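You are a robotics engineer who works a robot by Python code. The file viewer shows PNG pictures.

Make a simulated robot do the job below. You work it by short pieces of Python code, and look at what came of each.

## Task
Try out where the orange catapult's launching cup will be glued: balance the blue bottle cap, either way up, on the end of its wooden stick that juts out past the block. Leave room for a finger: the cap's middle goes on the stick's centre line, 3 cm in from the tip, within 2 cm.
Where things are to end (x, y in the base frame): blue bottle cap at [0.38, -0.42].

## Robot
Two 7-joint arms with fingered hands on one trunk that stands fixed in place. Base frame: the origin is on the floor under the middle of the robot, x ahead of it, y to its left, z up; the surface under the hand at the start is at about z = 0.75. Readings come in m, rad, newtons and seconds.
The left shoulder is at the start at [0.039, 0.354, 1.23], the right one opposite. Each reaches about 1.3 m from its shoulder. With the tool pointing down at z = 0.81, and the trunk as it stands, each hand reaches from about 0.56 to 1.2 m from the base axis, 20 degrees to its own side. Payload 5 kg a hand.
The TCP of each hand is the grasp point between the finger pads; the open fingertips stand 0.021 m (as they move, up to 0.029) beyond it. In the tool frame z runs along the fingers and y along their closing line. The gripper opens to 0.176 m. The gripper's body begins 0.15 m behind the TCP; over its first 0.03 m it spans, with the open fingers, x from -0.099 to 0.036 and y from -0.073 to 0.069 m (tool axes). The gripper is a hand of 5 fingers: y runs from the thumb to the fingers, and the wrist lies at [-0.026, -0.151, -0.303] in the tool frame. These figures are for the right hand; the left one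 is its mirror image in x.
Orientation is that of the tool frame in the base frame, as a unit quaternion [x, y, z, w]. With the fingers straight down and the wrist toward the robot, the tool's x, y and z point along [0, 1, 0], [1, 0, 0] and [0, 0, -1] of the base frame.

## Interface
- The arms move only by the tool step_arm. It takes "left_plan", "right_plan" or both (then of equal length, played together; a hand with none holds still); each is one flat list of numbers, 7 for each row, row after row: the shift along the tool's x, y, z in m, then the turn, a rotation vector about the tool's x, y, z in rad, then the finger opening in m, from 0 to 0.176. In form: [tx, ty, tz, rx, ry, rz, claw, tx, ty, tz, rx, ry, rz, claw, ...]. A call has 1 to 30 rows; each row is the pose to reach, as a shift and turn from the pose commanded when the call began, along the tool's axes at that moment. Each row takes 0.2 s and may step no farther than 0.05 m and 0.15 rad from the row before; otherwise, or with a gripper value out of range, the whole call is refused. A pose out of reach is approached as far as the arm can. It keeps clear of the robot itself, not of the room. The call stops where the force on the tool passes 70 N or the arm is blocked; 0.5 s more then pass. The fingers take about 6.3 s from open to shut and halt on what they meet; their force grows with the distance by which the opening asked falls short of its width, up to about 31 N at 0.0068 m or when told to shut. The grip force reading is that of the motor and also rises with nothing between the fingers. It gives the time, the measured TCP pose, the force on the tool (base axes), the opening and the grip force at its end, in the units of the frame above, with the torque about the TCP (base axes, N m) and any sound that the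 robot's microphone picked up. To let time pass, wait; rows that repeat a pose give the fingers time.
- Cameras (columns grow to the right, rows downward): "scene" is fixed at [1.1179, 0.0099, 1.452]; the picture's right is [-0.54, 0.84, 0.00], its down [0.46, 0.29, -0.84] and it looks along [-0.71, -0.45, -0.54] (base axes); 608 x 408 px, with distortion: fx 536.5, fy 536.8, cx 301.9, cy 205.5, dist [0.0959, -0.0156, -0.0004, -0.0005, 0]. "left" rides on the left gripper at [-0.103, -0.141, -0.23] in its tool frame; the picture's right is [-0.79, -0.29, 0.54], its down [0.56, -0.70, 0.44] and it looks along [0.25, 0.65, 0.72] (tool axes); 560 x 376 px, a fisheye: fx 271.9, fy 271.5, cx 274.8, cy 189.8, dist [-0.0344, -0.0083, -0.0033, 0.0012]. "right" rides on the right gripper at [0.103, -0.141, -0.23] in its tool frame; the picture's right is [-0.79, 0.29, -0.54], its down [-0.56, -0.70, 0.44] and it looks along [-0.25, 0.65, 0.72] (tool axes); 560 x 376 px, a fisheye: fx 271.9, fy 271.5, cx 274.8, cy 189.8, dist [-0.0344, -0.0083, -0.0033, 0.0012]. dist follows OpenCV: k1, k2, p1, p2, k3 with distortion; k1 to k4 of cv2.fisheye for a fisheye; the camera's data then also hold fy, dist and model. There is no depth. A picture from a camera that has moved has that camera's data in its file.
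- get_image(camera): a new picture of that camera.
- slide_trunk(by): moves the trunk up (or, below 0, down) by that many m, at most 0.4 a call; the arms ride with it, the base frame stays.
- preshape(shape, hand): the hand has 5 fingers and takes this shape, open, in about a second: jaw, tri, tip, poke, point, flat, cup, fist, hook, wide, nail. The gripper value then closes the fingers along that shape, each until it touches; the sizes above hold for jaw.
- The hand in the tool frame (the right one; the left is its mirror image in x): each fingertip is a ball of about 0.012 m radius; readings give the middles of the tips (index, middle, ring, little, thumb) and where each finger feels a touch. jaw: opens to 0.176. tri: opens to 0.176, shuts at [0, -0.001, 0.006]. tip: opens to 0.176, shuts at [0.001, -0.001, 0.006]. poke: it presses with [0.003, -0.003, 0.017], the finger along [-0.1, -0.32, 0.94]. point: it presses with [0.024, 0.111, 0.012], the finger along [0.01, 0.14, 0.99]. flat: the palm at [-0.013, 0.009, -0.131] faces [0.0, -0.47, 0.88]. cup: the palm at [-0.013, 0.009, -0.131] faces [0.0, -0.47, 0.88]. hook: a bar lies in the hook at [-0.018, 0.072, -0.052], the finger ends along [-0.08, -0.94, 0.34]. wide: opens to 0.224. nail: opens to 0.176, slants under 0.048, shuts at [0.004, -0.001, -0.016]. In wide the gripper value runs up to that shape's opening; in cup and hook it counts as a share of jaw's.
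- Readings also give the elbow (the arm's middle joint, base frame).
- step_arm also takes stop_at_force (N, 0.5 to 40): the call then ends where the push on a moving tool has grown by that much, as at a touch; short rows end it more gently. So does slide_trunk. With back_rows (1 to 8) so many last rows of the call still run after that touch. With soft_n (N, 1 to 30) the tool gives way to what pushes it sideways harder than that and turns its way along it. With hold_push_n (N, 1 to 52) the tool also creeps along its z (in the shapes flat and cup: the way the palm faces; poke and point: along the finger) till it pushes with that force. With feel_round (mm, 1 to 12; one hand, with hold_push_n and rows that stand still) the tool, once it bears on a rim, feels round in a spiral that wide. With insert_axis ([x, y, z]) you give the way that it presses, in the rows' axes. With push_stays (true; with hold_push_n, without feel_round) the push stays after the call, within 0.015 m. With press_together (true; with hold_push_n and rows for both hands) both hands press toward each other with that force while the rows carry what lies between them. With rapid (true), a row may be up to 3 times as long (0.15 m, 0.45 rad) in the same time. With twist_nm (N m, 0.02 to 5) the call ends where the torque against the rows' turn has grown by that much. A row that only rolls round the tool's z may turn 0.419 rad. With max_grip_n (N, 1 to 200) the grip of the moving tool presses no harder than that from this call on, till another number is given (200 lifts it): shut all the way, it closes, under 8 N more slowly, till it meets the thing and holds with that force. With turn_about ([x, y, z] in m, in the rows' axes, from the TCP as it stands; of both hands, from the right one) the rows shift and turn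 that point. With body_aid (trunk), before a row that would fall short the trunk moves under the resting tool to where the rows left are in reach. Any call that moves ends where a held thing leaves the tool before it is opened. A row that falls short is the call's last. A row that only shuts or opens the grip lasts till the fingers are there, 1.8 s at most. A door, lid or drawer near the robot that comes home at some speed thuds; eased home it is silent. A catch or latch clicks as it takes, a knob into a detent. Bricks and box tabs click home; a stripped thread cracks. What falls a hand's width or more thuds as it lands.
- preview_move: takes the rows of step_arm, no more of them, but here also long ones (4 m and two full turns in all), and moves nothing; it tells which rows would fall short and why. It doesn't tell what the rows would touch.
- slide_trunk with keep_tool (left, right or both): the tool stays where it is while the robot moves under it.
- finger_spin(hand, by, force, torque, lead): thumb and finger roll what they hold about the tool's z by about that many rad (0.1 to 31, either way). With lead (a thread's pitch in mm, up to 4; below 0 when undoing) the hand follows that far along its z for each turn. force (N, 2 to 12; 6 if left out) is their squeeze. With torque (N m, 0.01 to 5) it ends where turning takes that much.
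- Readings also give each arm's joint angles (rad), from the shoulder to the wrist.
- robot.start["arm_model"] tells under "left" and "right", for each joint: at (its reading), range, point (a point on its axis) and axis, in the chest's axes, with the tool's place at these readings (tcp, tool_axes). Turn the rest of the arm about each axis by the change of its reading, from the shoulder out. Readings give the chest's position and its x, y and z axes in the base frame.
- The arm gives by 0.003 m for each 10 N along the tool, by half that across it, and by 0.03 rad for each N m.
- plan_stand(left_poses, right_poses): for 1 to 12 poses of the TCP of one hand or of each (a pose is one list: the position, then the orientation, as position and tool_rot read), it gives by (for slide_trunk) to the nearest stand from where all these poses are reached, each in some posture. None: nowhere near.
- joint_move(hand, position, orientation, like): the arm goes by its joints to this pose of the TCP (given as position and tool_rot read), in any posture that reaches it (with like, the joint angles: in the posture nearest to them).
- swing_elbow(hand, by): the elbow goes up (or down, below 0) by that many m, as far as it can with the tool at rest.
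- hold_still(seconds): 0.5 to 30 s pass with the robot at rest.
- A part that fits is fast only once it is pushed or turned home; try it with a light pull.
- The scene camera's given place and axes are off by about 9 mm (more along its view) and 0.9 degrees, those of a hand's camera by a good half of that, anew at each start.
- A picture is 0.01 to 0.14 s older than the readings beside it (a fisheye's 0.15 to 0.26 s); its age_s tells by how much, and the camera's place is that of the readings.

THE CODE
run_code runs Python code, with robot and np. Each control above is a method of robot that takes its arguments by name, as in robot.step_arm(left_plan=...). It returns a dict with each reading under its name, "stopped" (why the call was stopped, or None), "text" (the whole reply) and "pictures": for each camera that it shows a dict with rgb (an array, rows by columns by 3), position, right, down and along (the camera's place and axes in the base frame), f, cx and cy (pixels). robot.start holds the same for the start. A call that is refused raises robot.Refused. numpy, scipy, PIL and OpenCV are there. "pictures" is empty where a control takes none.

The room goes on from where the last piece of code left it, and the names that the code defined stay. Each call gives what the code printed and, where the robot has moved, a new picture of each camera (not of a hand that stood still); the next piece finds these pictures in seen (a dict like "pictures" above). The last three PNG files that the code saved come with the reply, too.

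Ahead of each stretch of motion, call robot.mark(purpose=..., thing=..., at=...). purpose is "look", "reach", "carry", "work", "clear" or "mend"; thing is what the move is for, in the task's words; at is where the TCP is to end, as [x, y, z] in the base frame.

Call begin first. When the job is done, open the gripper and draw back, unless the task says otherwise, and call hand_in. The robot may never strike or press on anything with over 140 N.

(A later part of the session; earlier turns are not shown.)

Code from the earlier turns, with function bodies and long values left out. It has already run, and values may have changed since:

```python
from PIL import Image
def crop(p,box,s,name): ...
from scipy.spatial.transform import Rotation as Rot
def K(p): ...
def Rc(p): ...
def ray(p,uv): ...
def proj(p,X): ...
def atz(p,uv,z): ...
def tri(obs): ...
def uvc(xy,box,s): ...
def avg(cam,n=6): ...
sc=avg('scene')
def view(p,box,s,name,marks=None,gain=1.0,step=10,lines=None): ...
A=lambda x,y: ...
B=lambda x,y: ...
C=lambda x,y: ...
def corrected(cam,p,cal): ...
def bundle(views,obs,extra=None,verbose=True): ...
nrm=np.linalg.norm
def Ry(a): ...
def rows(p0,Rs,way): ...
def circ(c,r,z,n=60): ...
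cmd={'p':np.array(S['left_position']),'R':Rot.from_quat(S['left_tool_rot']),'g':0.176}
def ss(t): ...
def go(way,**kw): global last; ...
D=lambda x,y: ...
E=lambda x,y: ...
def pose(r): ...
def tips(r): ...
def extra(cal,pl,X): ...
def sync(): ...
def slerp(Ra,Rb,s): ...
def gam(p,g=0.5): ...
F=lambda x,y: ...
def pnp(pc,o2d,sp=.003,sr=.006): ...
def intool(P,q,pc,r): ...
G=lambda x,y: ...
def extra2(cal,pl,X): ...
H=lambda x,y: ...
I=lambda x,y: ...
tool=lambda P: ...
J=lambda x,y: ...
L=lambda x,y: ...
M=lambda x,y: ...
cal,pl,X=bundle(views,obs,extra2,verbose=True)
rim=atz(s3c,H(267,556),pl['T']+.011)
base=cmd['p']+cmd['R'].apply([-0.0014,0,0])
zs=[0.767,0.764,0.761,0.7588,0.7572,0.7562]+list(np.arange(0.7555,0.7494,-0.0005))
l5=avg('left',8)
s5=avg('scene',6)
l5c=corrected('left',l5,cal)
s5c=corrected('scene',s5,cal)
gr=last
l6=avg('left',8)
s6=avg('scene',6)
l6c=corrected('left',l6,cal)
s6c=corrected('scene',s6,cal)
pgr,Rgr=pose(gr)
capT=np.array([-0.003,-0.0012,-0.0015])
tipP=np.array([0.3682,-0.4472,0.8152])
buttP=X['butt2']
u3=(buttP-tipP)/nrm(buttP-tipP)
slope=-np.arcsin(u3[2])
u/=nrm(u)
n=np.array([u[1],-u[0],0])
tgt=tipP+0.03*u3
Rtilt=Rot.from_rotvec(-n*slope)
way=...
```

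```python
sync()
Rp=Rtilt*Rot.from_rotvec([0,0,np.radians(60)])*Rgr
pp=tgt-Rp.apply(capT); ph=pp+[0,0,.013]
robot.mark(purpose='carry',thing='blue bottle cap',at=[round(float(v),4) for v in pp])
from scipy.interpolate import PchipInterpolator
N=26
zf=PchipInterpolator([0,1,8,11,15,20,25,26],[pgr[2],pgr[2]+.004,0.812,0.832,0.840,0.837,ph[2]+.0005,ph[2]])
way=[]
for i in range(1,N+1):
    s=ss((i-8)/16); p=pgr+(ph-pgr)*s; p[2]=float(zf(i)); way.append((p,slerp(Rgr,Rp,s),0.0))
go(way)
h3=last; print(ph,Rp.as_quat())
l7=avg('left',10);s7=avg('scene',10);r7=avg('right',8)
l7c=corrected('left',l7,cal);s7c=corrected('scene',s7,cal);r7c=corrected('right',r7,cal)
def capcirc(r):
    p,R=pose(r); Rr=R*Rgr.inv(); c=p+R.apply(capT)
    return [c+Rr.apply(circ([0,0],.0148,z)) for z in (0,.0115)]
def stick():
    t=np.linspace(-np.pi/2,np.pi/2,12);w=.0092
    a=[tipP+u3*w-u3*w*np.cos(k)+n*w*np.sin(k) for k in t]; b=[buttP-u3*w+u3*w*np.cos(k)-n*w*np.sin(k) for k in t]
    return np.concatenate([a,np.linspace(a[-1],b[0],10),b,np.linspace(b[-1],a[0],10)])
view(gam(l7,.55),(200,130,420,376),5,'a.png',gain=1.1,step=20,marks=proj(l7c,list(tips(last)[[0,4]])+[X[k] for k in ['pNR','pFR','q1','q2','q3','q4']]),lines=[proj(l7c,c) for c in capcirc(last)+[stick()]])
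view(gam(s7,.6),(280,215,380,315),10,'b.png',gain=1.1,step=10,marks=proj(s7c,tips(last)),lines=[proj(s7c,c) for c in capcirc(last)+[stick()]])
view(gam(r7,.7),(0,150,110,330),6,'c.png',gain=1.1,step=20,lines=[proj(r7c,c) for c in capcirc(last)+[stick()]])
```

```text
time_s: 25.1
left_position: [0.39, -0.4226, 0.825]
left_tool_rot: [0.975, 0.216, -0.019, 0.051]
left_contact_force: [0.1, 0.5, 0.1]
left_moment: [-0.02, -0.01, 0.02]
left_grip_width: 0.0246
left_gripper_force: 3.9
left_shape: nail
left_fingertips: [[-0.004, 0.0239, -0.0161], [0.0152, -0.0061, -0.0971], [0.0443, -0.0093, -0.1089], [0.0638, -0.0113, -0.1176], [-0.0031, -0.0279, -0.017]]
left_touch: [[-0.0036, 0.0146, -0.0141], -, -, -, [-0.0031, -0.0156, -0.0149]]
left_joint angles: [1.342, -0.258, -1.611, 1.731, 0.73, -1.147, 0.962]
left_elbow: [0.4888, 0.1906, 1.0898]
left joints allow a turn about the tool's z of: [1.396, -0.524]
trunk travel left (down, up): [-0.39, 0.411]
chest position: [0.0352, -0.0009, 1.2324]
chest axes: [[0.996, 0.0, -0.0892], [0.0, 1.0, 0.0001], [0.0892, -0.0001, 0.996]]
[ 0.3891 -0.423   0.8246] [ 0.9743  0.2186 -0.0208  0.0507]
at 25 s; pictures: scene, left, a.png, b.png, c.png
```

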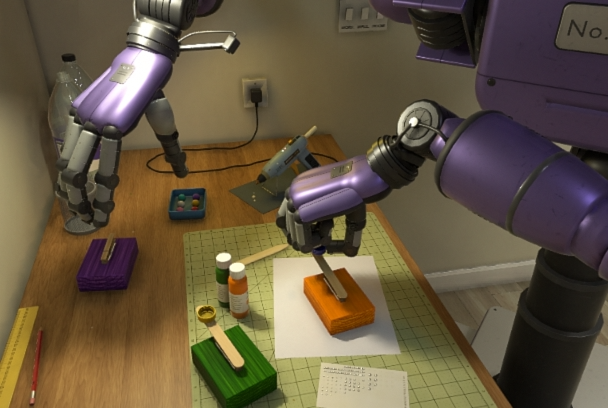

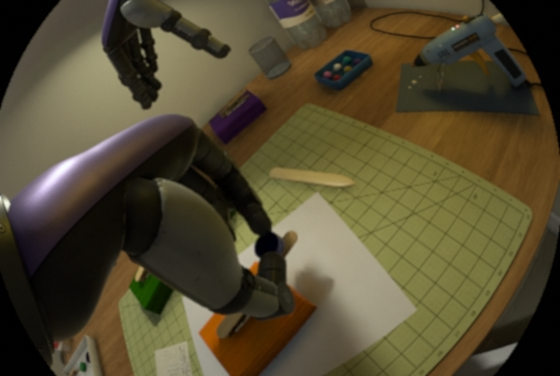

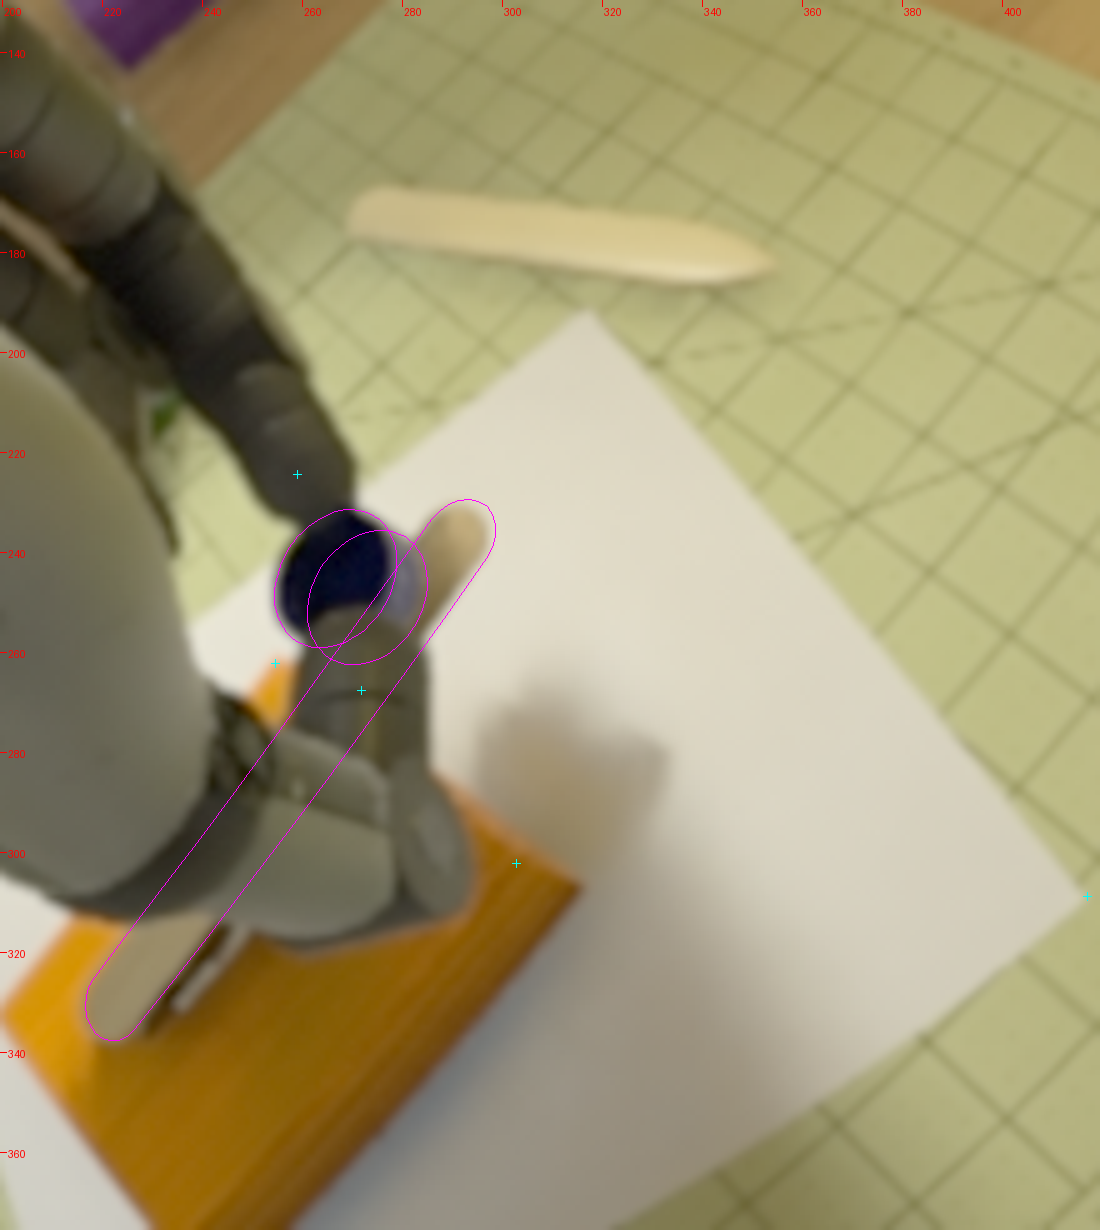

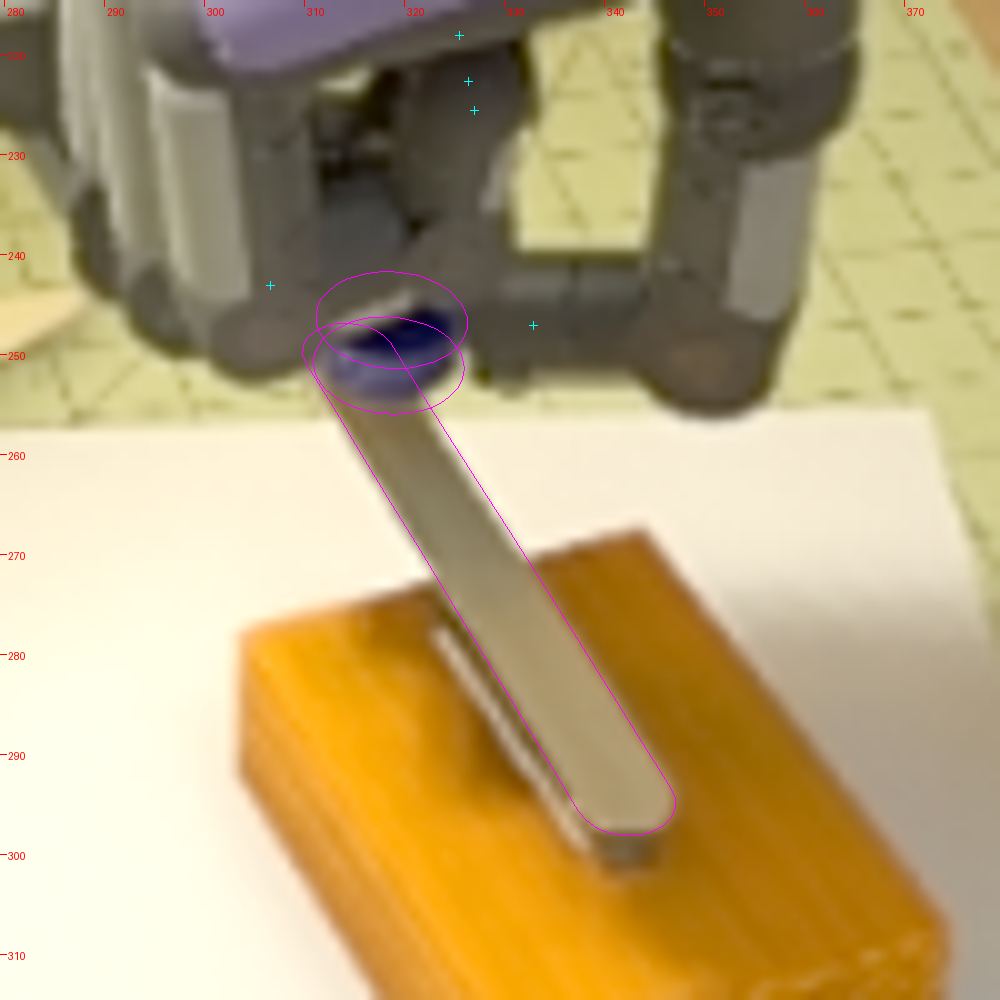

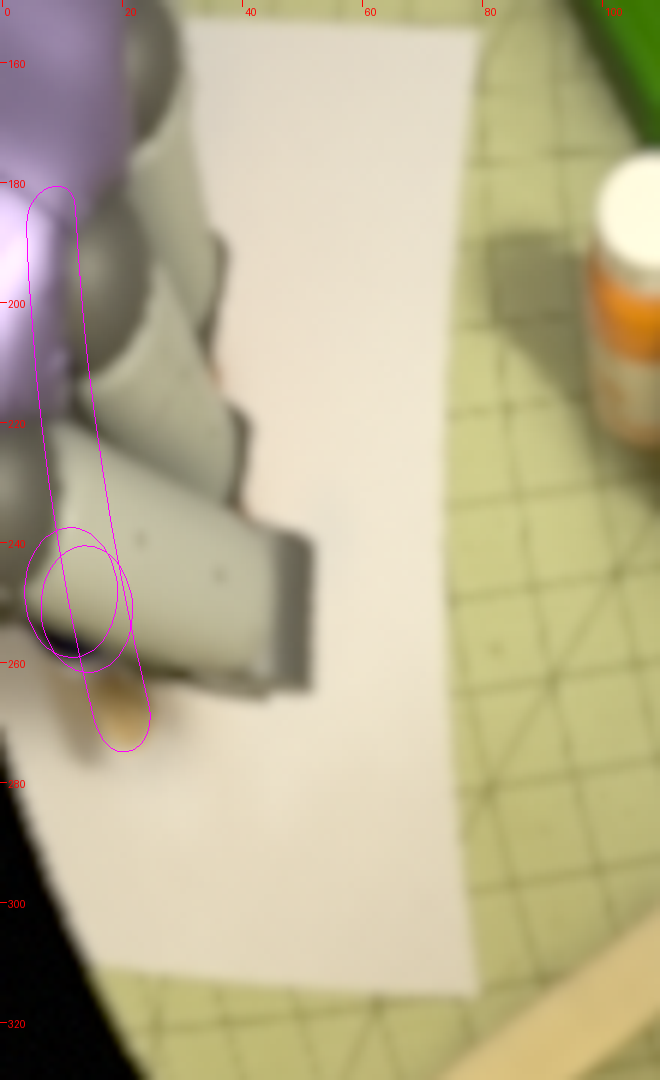

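```python
sync()
pp=tgt-cmd['R'].apply(capT); print(pp)
robot.mark(purpose='carry',thing='blue bottle cap',at=[round(float(v),4) for v in pp])
dz=[.0112,.0085,.006,.004,.0028]+list(np.arange(.002,-.0021,-.0004))
way=[]
for i,d in enumerate(dz):
    p=cmd['p']+(pp-cmd['p'])*min(1,(i+1)/3);p[2]=pp[2]+d; way.append((p,cmd['R'],0.0))
go(way,stop_at_force=1.0)
t3=last
l8=avg('left',10);s8=avg('scene',10)
l8c=corrected('left',l8,cal);s8c=corrected('scene',s8,cal)
p,R=pose(last);c=p+R.apply(capT); w3=np.cross(n,u3); print('cap vs target (along, across, up)',(c-tgt)@u3,(c-tgt)@n,(c-tgt)@w3)
view(gam(l8,.55),(190,200,330,350),7,'a.png',gain=1.1,step=20,marks=proj(l8c,list(tips(last)[[0,4]])+[X[k] for k in ['pNR','pFR','q1','q2','q3','q4']]),lines=[proj(l8c,c) for c in capcirc(last)+[stick()]])
view(gam(s8,.6),(280,215,380,315),10,'b.png',gain=1.1,step=10,marks=proj(s8c,tips(last)),lines=[proj(s8c,c) for c in capcirc(last)+[stick()]])
```

```text
[ 0.3891 -0.4231  0.8116]
time_s: 29.1
left_position: [0.3867, -0.4232, 0.8106]
left_tool_rot: [0.974, 0.22, -0.018, 0.051]
left_contact_force: [0.1, -0.2, 0.2]
left_moment: [0.05, 0.0, -0.02]
left_grip_width: 0.0246
left_gripper_force: 3.8
left_shape: nail
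left_fingertips: [[-0.004, 0.0239, -0.0161], [0.0152, -0.0061, -0.0971], [0.0443, -0.0093, -0.1089], [0.0638, -0.0113, -0.1176], [-0.0031, -0.0279, -0.017]]
left_touch: [[-0.0033, 0.0142, -0.014], -, -, -, [-0.0027, -0.0158, -0.0158]]
left_joint angles: [1.321, -0.257, -1.627, 1.726, 0.702, -1.143, 0.974]
left_elbow: [0.4838, 0.1951, 1.0781]
left joints allow a turn about the tool's z of: [1.396, -0.524]
trunk travel left (down, up): [-0.391, 0.41]
chest position: [0.0353, -0.001, 1.2323]
chest axes: [[0.996, 0.0, -0.0893], [0.0, 1.0, 0.0002], [0.0893, -0.0002, 0.996]]
stopped in row 16 (left hand): the force on the tool changed by as much as was asked; the commanded pose now lies on the row's line, as far along as the tool got
cap vs target (along, across, up) -0.0014952437745015673 -0.0018585344483222509 -0.0011114301771830112
at 29 s; pictures: scene, left, a.png, b.png
```

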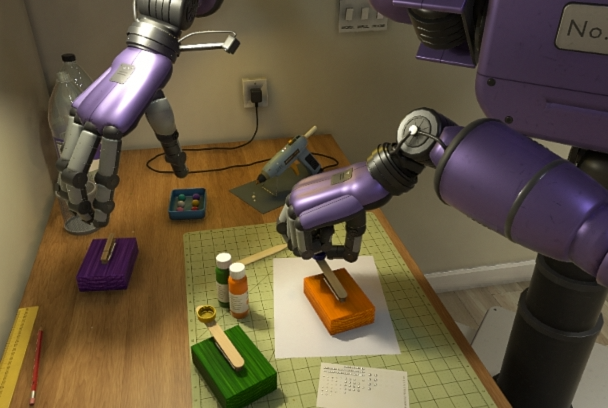

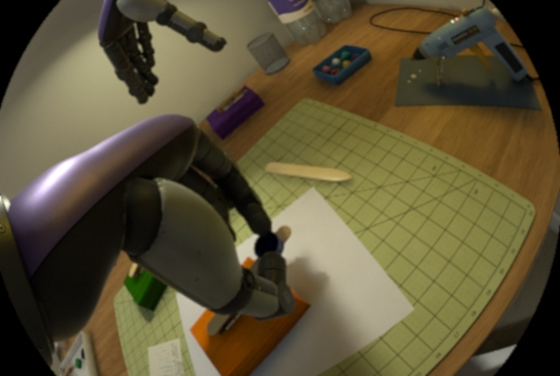

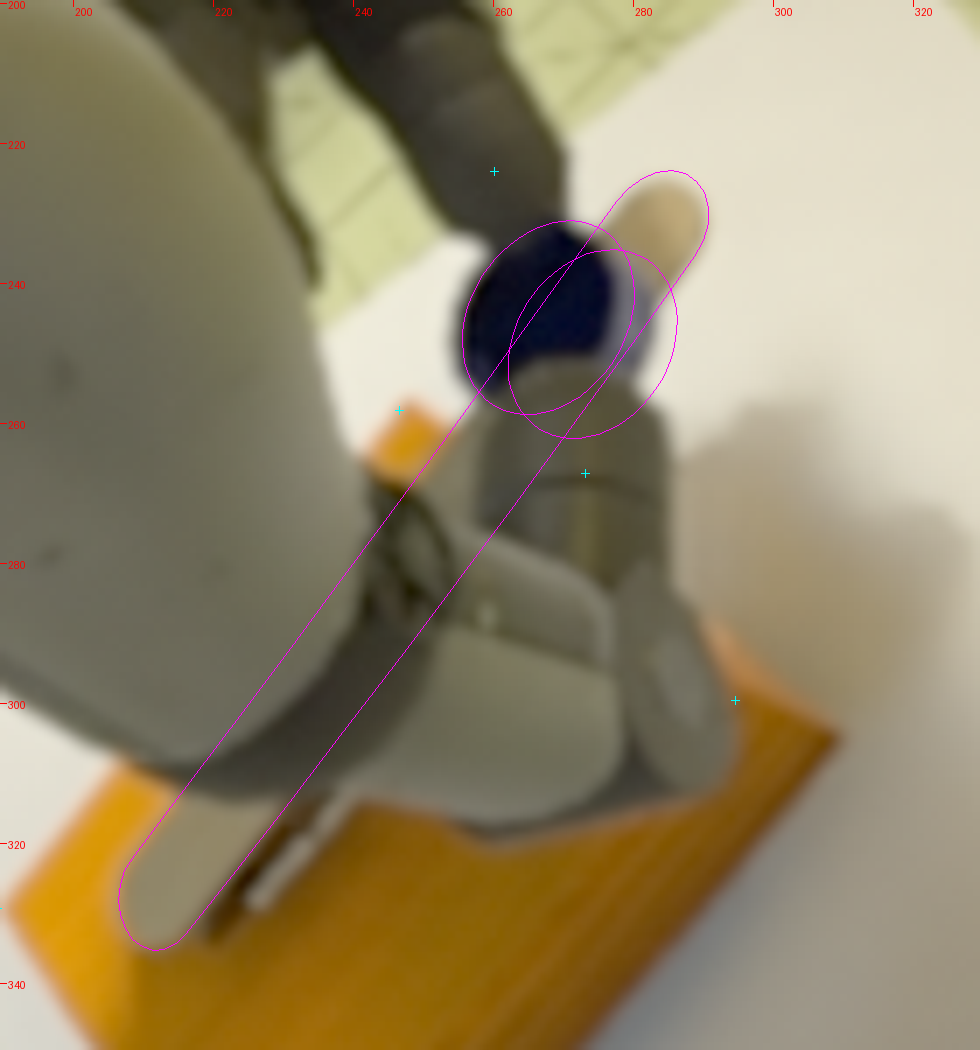

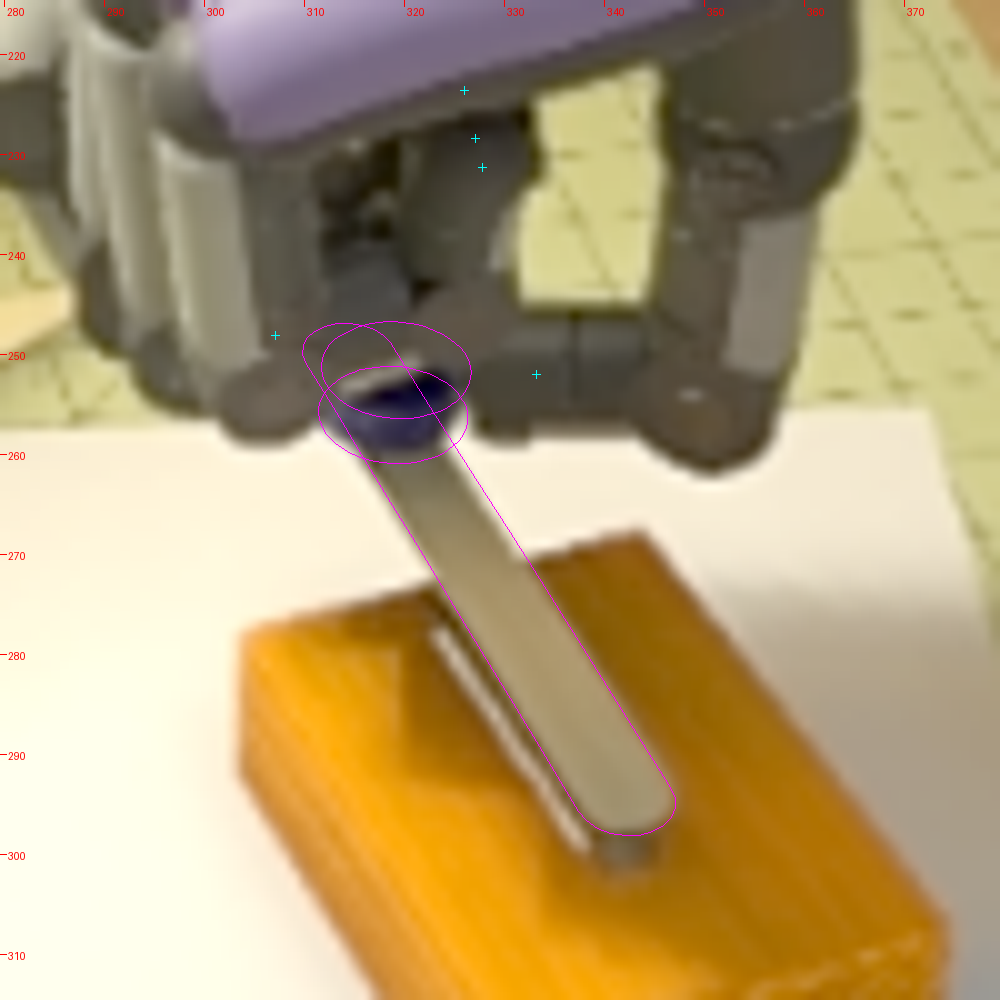

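```python
sync()
robot.mark(purpose='clear',thing='blue bottle cap',at=[round(float(v),4) for v in cmd['p']])
go([(cmd['p'],cmd['R'],g) for g in (0.028,0.035,0.045)])
l9=avg('left',8);s9=avg('scene',8)
l9c=corrected('left',l9,cal);s9c=corrected('scene',s9,cal)
view(gam(l9,.55),(230,200,320,300),9,'a.png',gain=1.1,step=20,lines=[proj(l9c,c) for c in capcirc(t3)+[stick()]])
view(gam(s9,.6),(285,225,365,305),10,'b.png',gain=1.1,step=10,lines=[proj(s9c,c) for c in capcirc(t3)+[stick()]])
```

```text
time_s: 30.9
left_position: [0.3865, -0.4233, 0.8105]
left_tool_rot: [0.974, 0.22, -0.018, 0.051]
left_contact_force: [0.4, -0.6, -0.1]
left_mean force: [-0.02, -0.14, 0.25]
left_moment: [-0.01, 0.01, 0.0]
left_grip_width: 0.0475
left_gripper_force: 0.1
left_shape: nail
left_fingertips: [[-0.0031, 0.035, -0.0151], [0.0162, -0.0073, -0.0831], [0.0429, -0.0121, -0.0981], [0.0625, -0.0157, -0.1077], [-0.0028, -0.0373, -0.0167]]
left_joint angles: [1.321, -0.258, -1.627, 1.726, 0.702, -1.143, 0.974]
left_elbow: [0.4838, 0.1951, 1.0781]
left joints allow a turn about the tool's z of: [1.396, -0.524]
trunk travel left (down, up): [-0.391, 0.41]
chest position: [0.0353, -0.001, 1.2323]
chest axes: [[0.996, 0.0, -0.0893], [0.0, 1.0, 0.0002], [0.0893, -0.0002, 0.996]]
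at 31 s; pictures: scene, left, a.png, b.png
```

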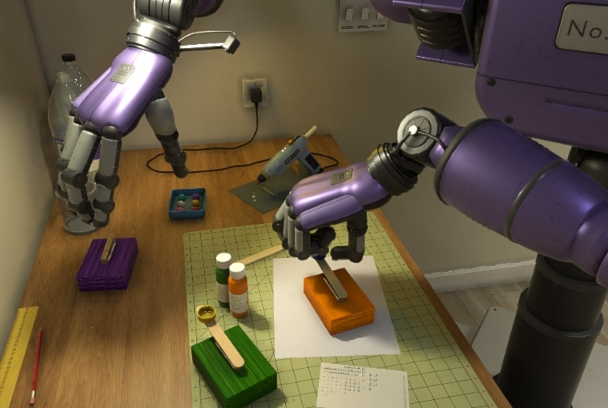

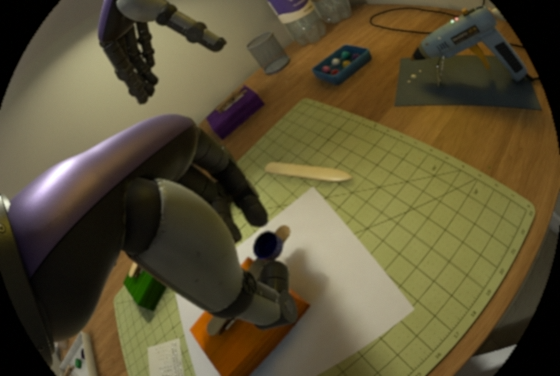

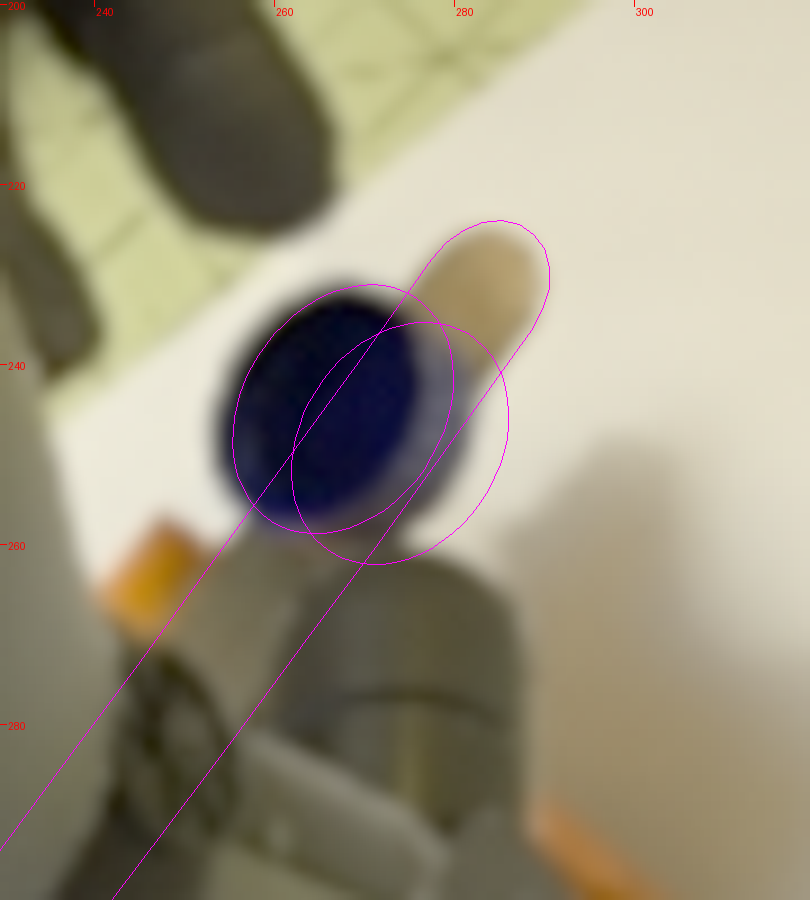

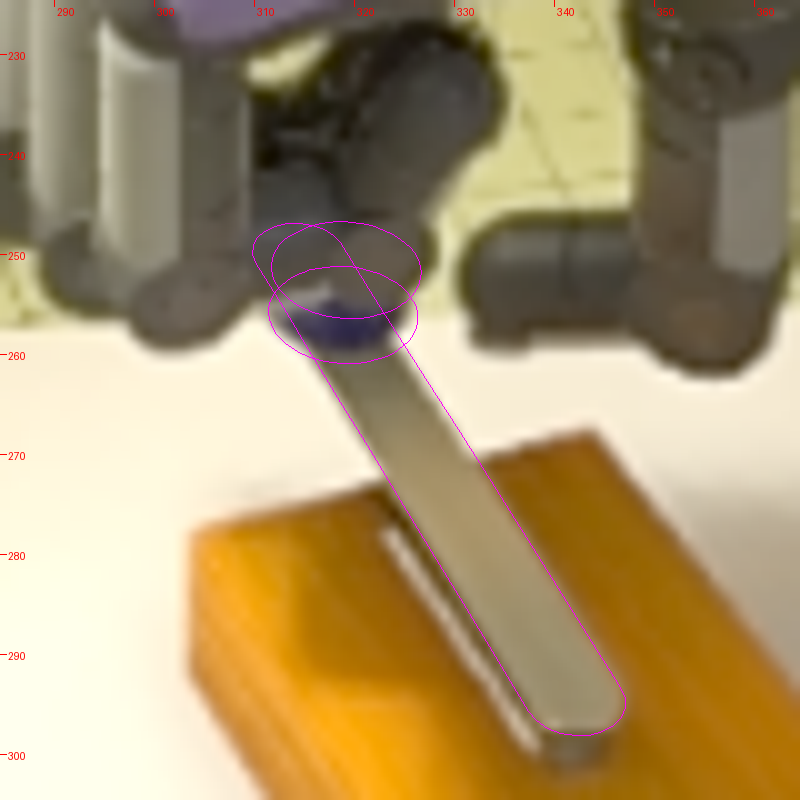

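```python
sync()
pe=cmd['p']+np.array([0.05,0.07,0.13])
robot.mark(purpose='clear',thing='blue bottle cap',at=[round(float(v),4) for v in pe])
N=16;way=[]
for i in range(1,N+1):
    t=i/N; p=cmd['p']+(pe-cmd['p'])*ss((t-.32)/.68); p[2]=cmd['p'][2]+0.13*ss(t)
    way.append((p,cmd['R'],0.045+0.0055*max(0,i-7)))
pv=robot.preview_move(left_plan=rows(cmd['p'],cmd['R'],way));print(pv['text'])
if 'every row is in reach' in pv['text']: go(way)
la=avg('left',8);sa=avg('scene',8);ra=avg('right',8)
lac=corrected('left',la,cal);sac=corrected('scene',sa,cal);rac=corrected('right',ra,cal)
ideal=[tgt+Rtilt.apply(circ([0,0],.0145,z)) for z in (0,.011)]
view(gam(sa,.7),(285,225,365,305),10,'a.png',gain=1.0,step=10,lines=[proj(sac,c) for c in ideal+[stick()]])
cu,cv=proj(lac,tgt)[0].astype(int)
view(gam(la,.7),(cu-50,cv-35,cu+35,cv+60),9,'b.png',gain=1.0,step=10,lines=[proj(lac,c) for c in ideal+[stick()]]);print(cu,cv)
view(gam(ra,.7),(0,170,70,290),8,'c.png',gain=1.0,step=10,lines=[proj(rac,c) for c in ideal+[stick()]])
```

```text
every row is in reach
left fingertips at the last pose, as now bent (base frame): [[0.45, -0.385, 0.959], [0.45, -0.332, 1.021], [0.473, -0.315, 1.034], [0.49, -0.302, 1.043], [0.42, -0.32, 0.954]]
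time_s: 34.4
left_position: [0.438, -0.3532, 0.9407]
left_tool_rot: [0.974, 0.221, -0.019, 0.052]
left_contact_force: [0.0, -0.6, 0.0]
left_moment: [0.02, -0.01, 0.0]
left_grip_width: 0.0931
left_gripper_force: 0.1
left_shape: nail
left_fingertips: [[-0.0012, 0.0606, 0.0068], [0.0157, -0.0065, -0.0824], [0.0423, -0.0115, -0.0972], [0.0625, -0.0157, -0.1077], [0.0, -0.061, 0.0056]]
left_joint angles: [1.555, -0.108, -1.504, 1.869, 0.953, -1.155, 0.953]
left_elbow: [0.5271, 0.2638, 1.1897]
left joints allow a turn about the tool's z of: [1.745, -1.047]
trunk travel left (down, up): [-0.391, 0.41]
chest position: [0.0352, -0.001, 1.2323]
chest axes: [[0.996, 0.0, -0.0892], [0.0, 1.0, 0.0002], [0.0892, -0.0002, 0.996]]
354 234
at 34 s; pictures: scene, left, a.png, b.png, c.png
```

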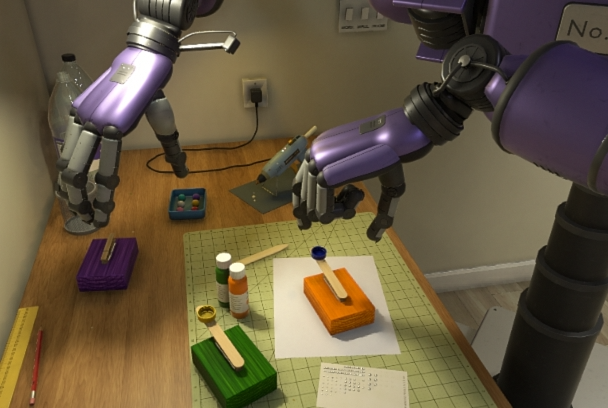

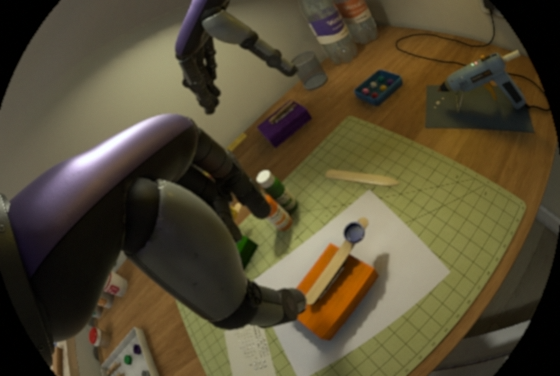

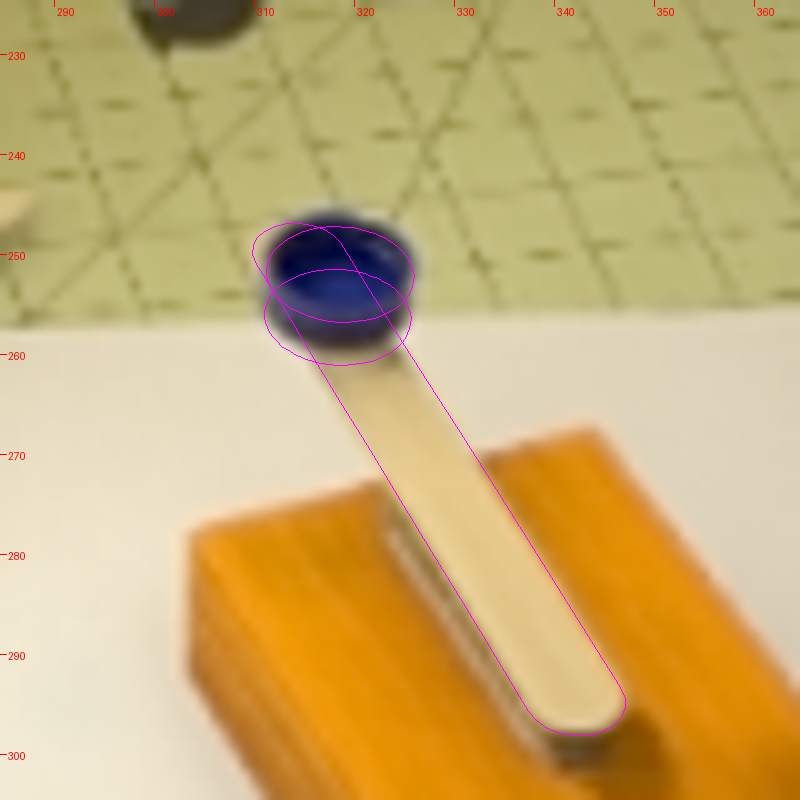

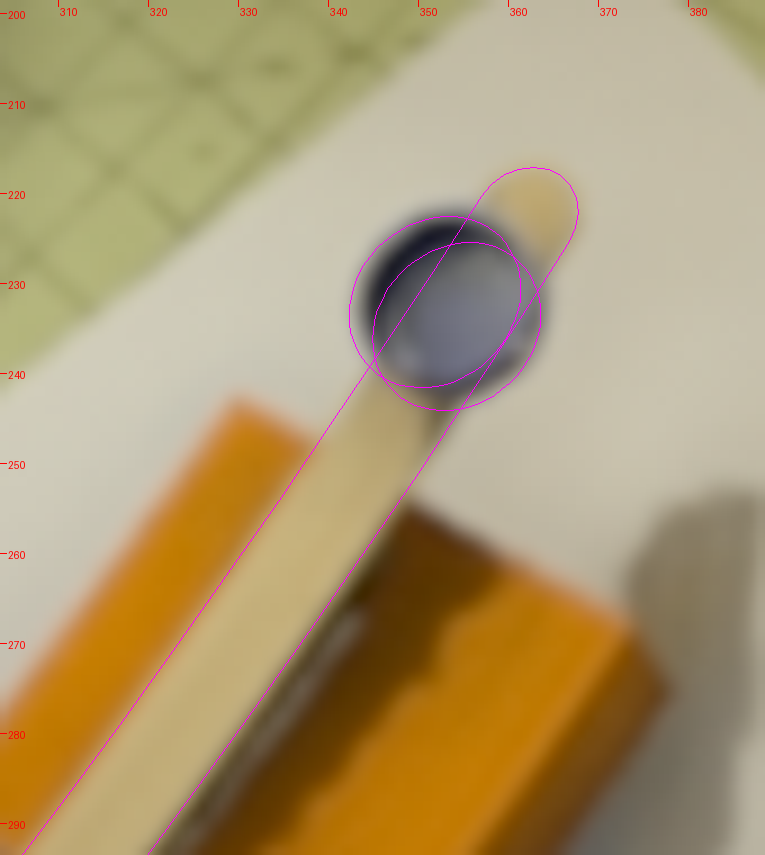

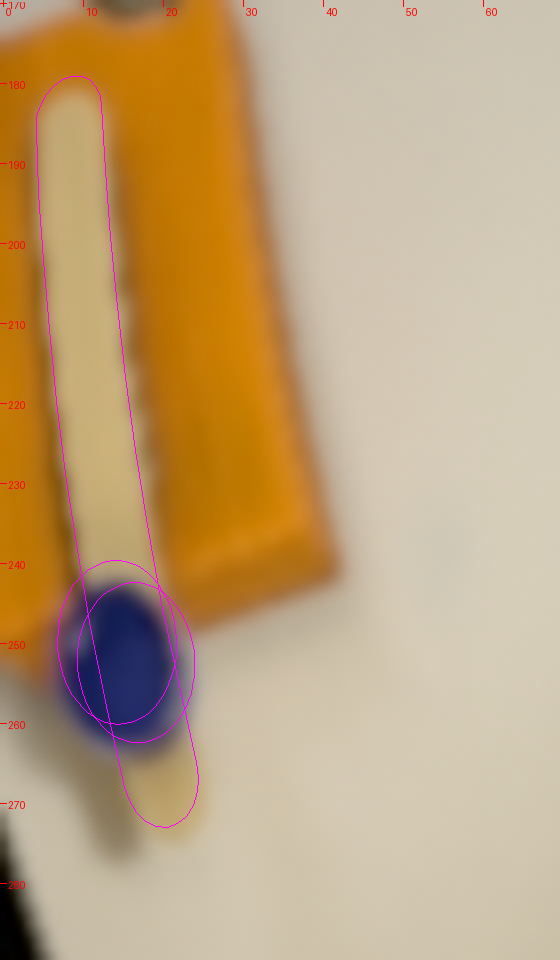

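```python
robot.hold_still(seconds=2)
sb=avg('scene',8)
def bluec(p):
    a=np.asarray(p['rgb'],float)[240:266,305:332]; w=np.clip(a[...,2]-a[...,0],0,None); yy,xx=np.mgrid[240:266,305:332]; return (w*xx).sum()/w.sum(),(w*yy).sum()/w.sum()
print(bluec(sa),bluec(sb))
P,e=tri([(sac,uvc((338,278),(285,225),10)),(lac,uvc((452,305),(304,199),9))]); print('cap',P,e,'from tip',(P-tipP)@u3,'off line',(P-tipP)@n)
Image.fromarray(np.hstack([np.asarray(p['rgb'])[120:408,0:440] for p in (sc,sb)]).astype(np.uint8)).resize((1760,576),Image.BICUBIC).save('a.png')
```

```text
(np.float64(318.6679249632597), np.float64(252.5607296199176)) (np.float64(318.6505526855032), np.float64(252.55808248434298))
cap [ 0.3844 -0.4236  0.8211] [0.0006, 0.0006] from tip 0.02819746323841559 off line -0.0009150478961781566
at 36 s; pictures: scene, a.png
```

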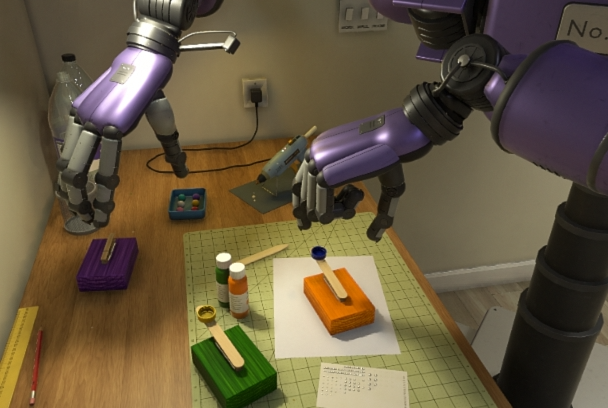

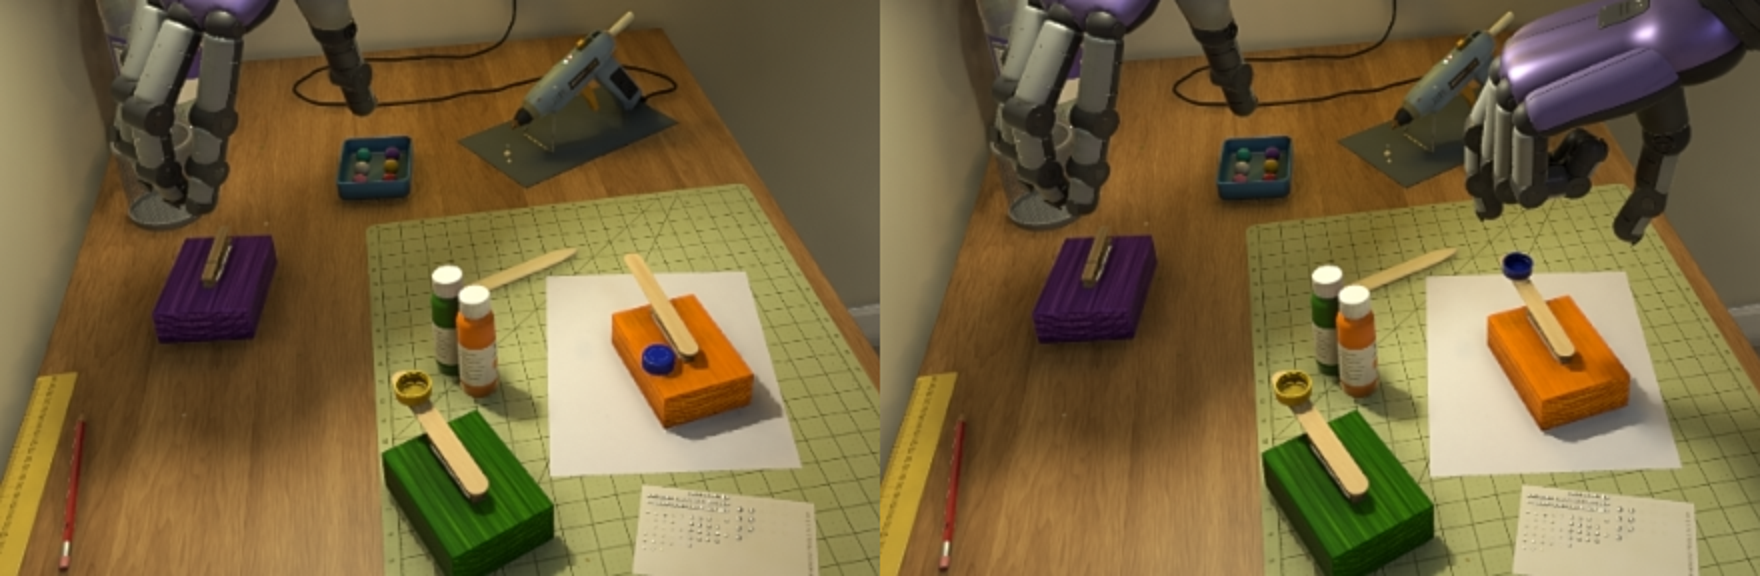

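Request:
hand_in()

```text
Handed in.
```

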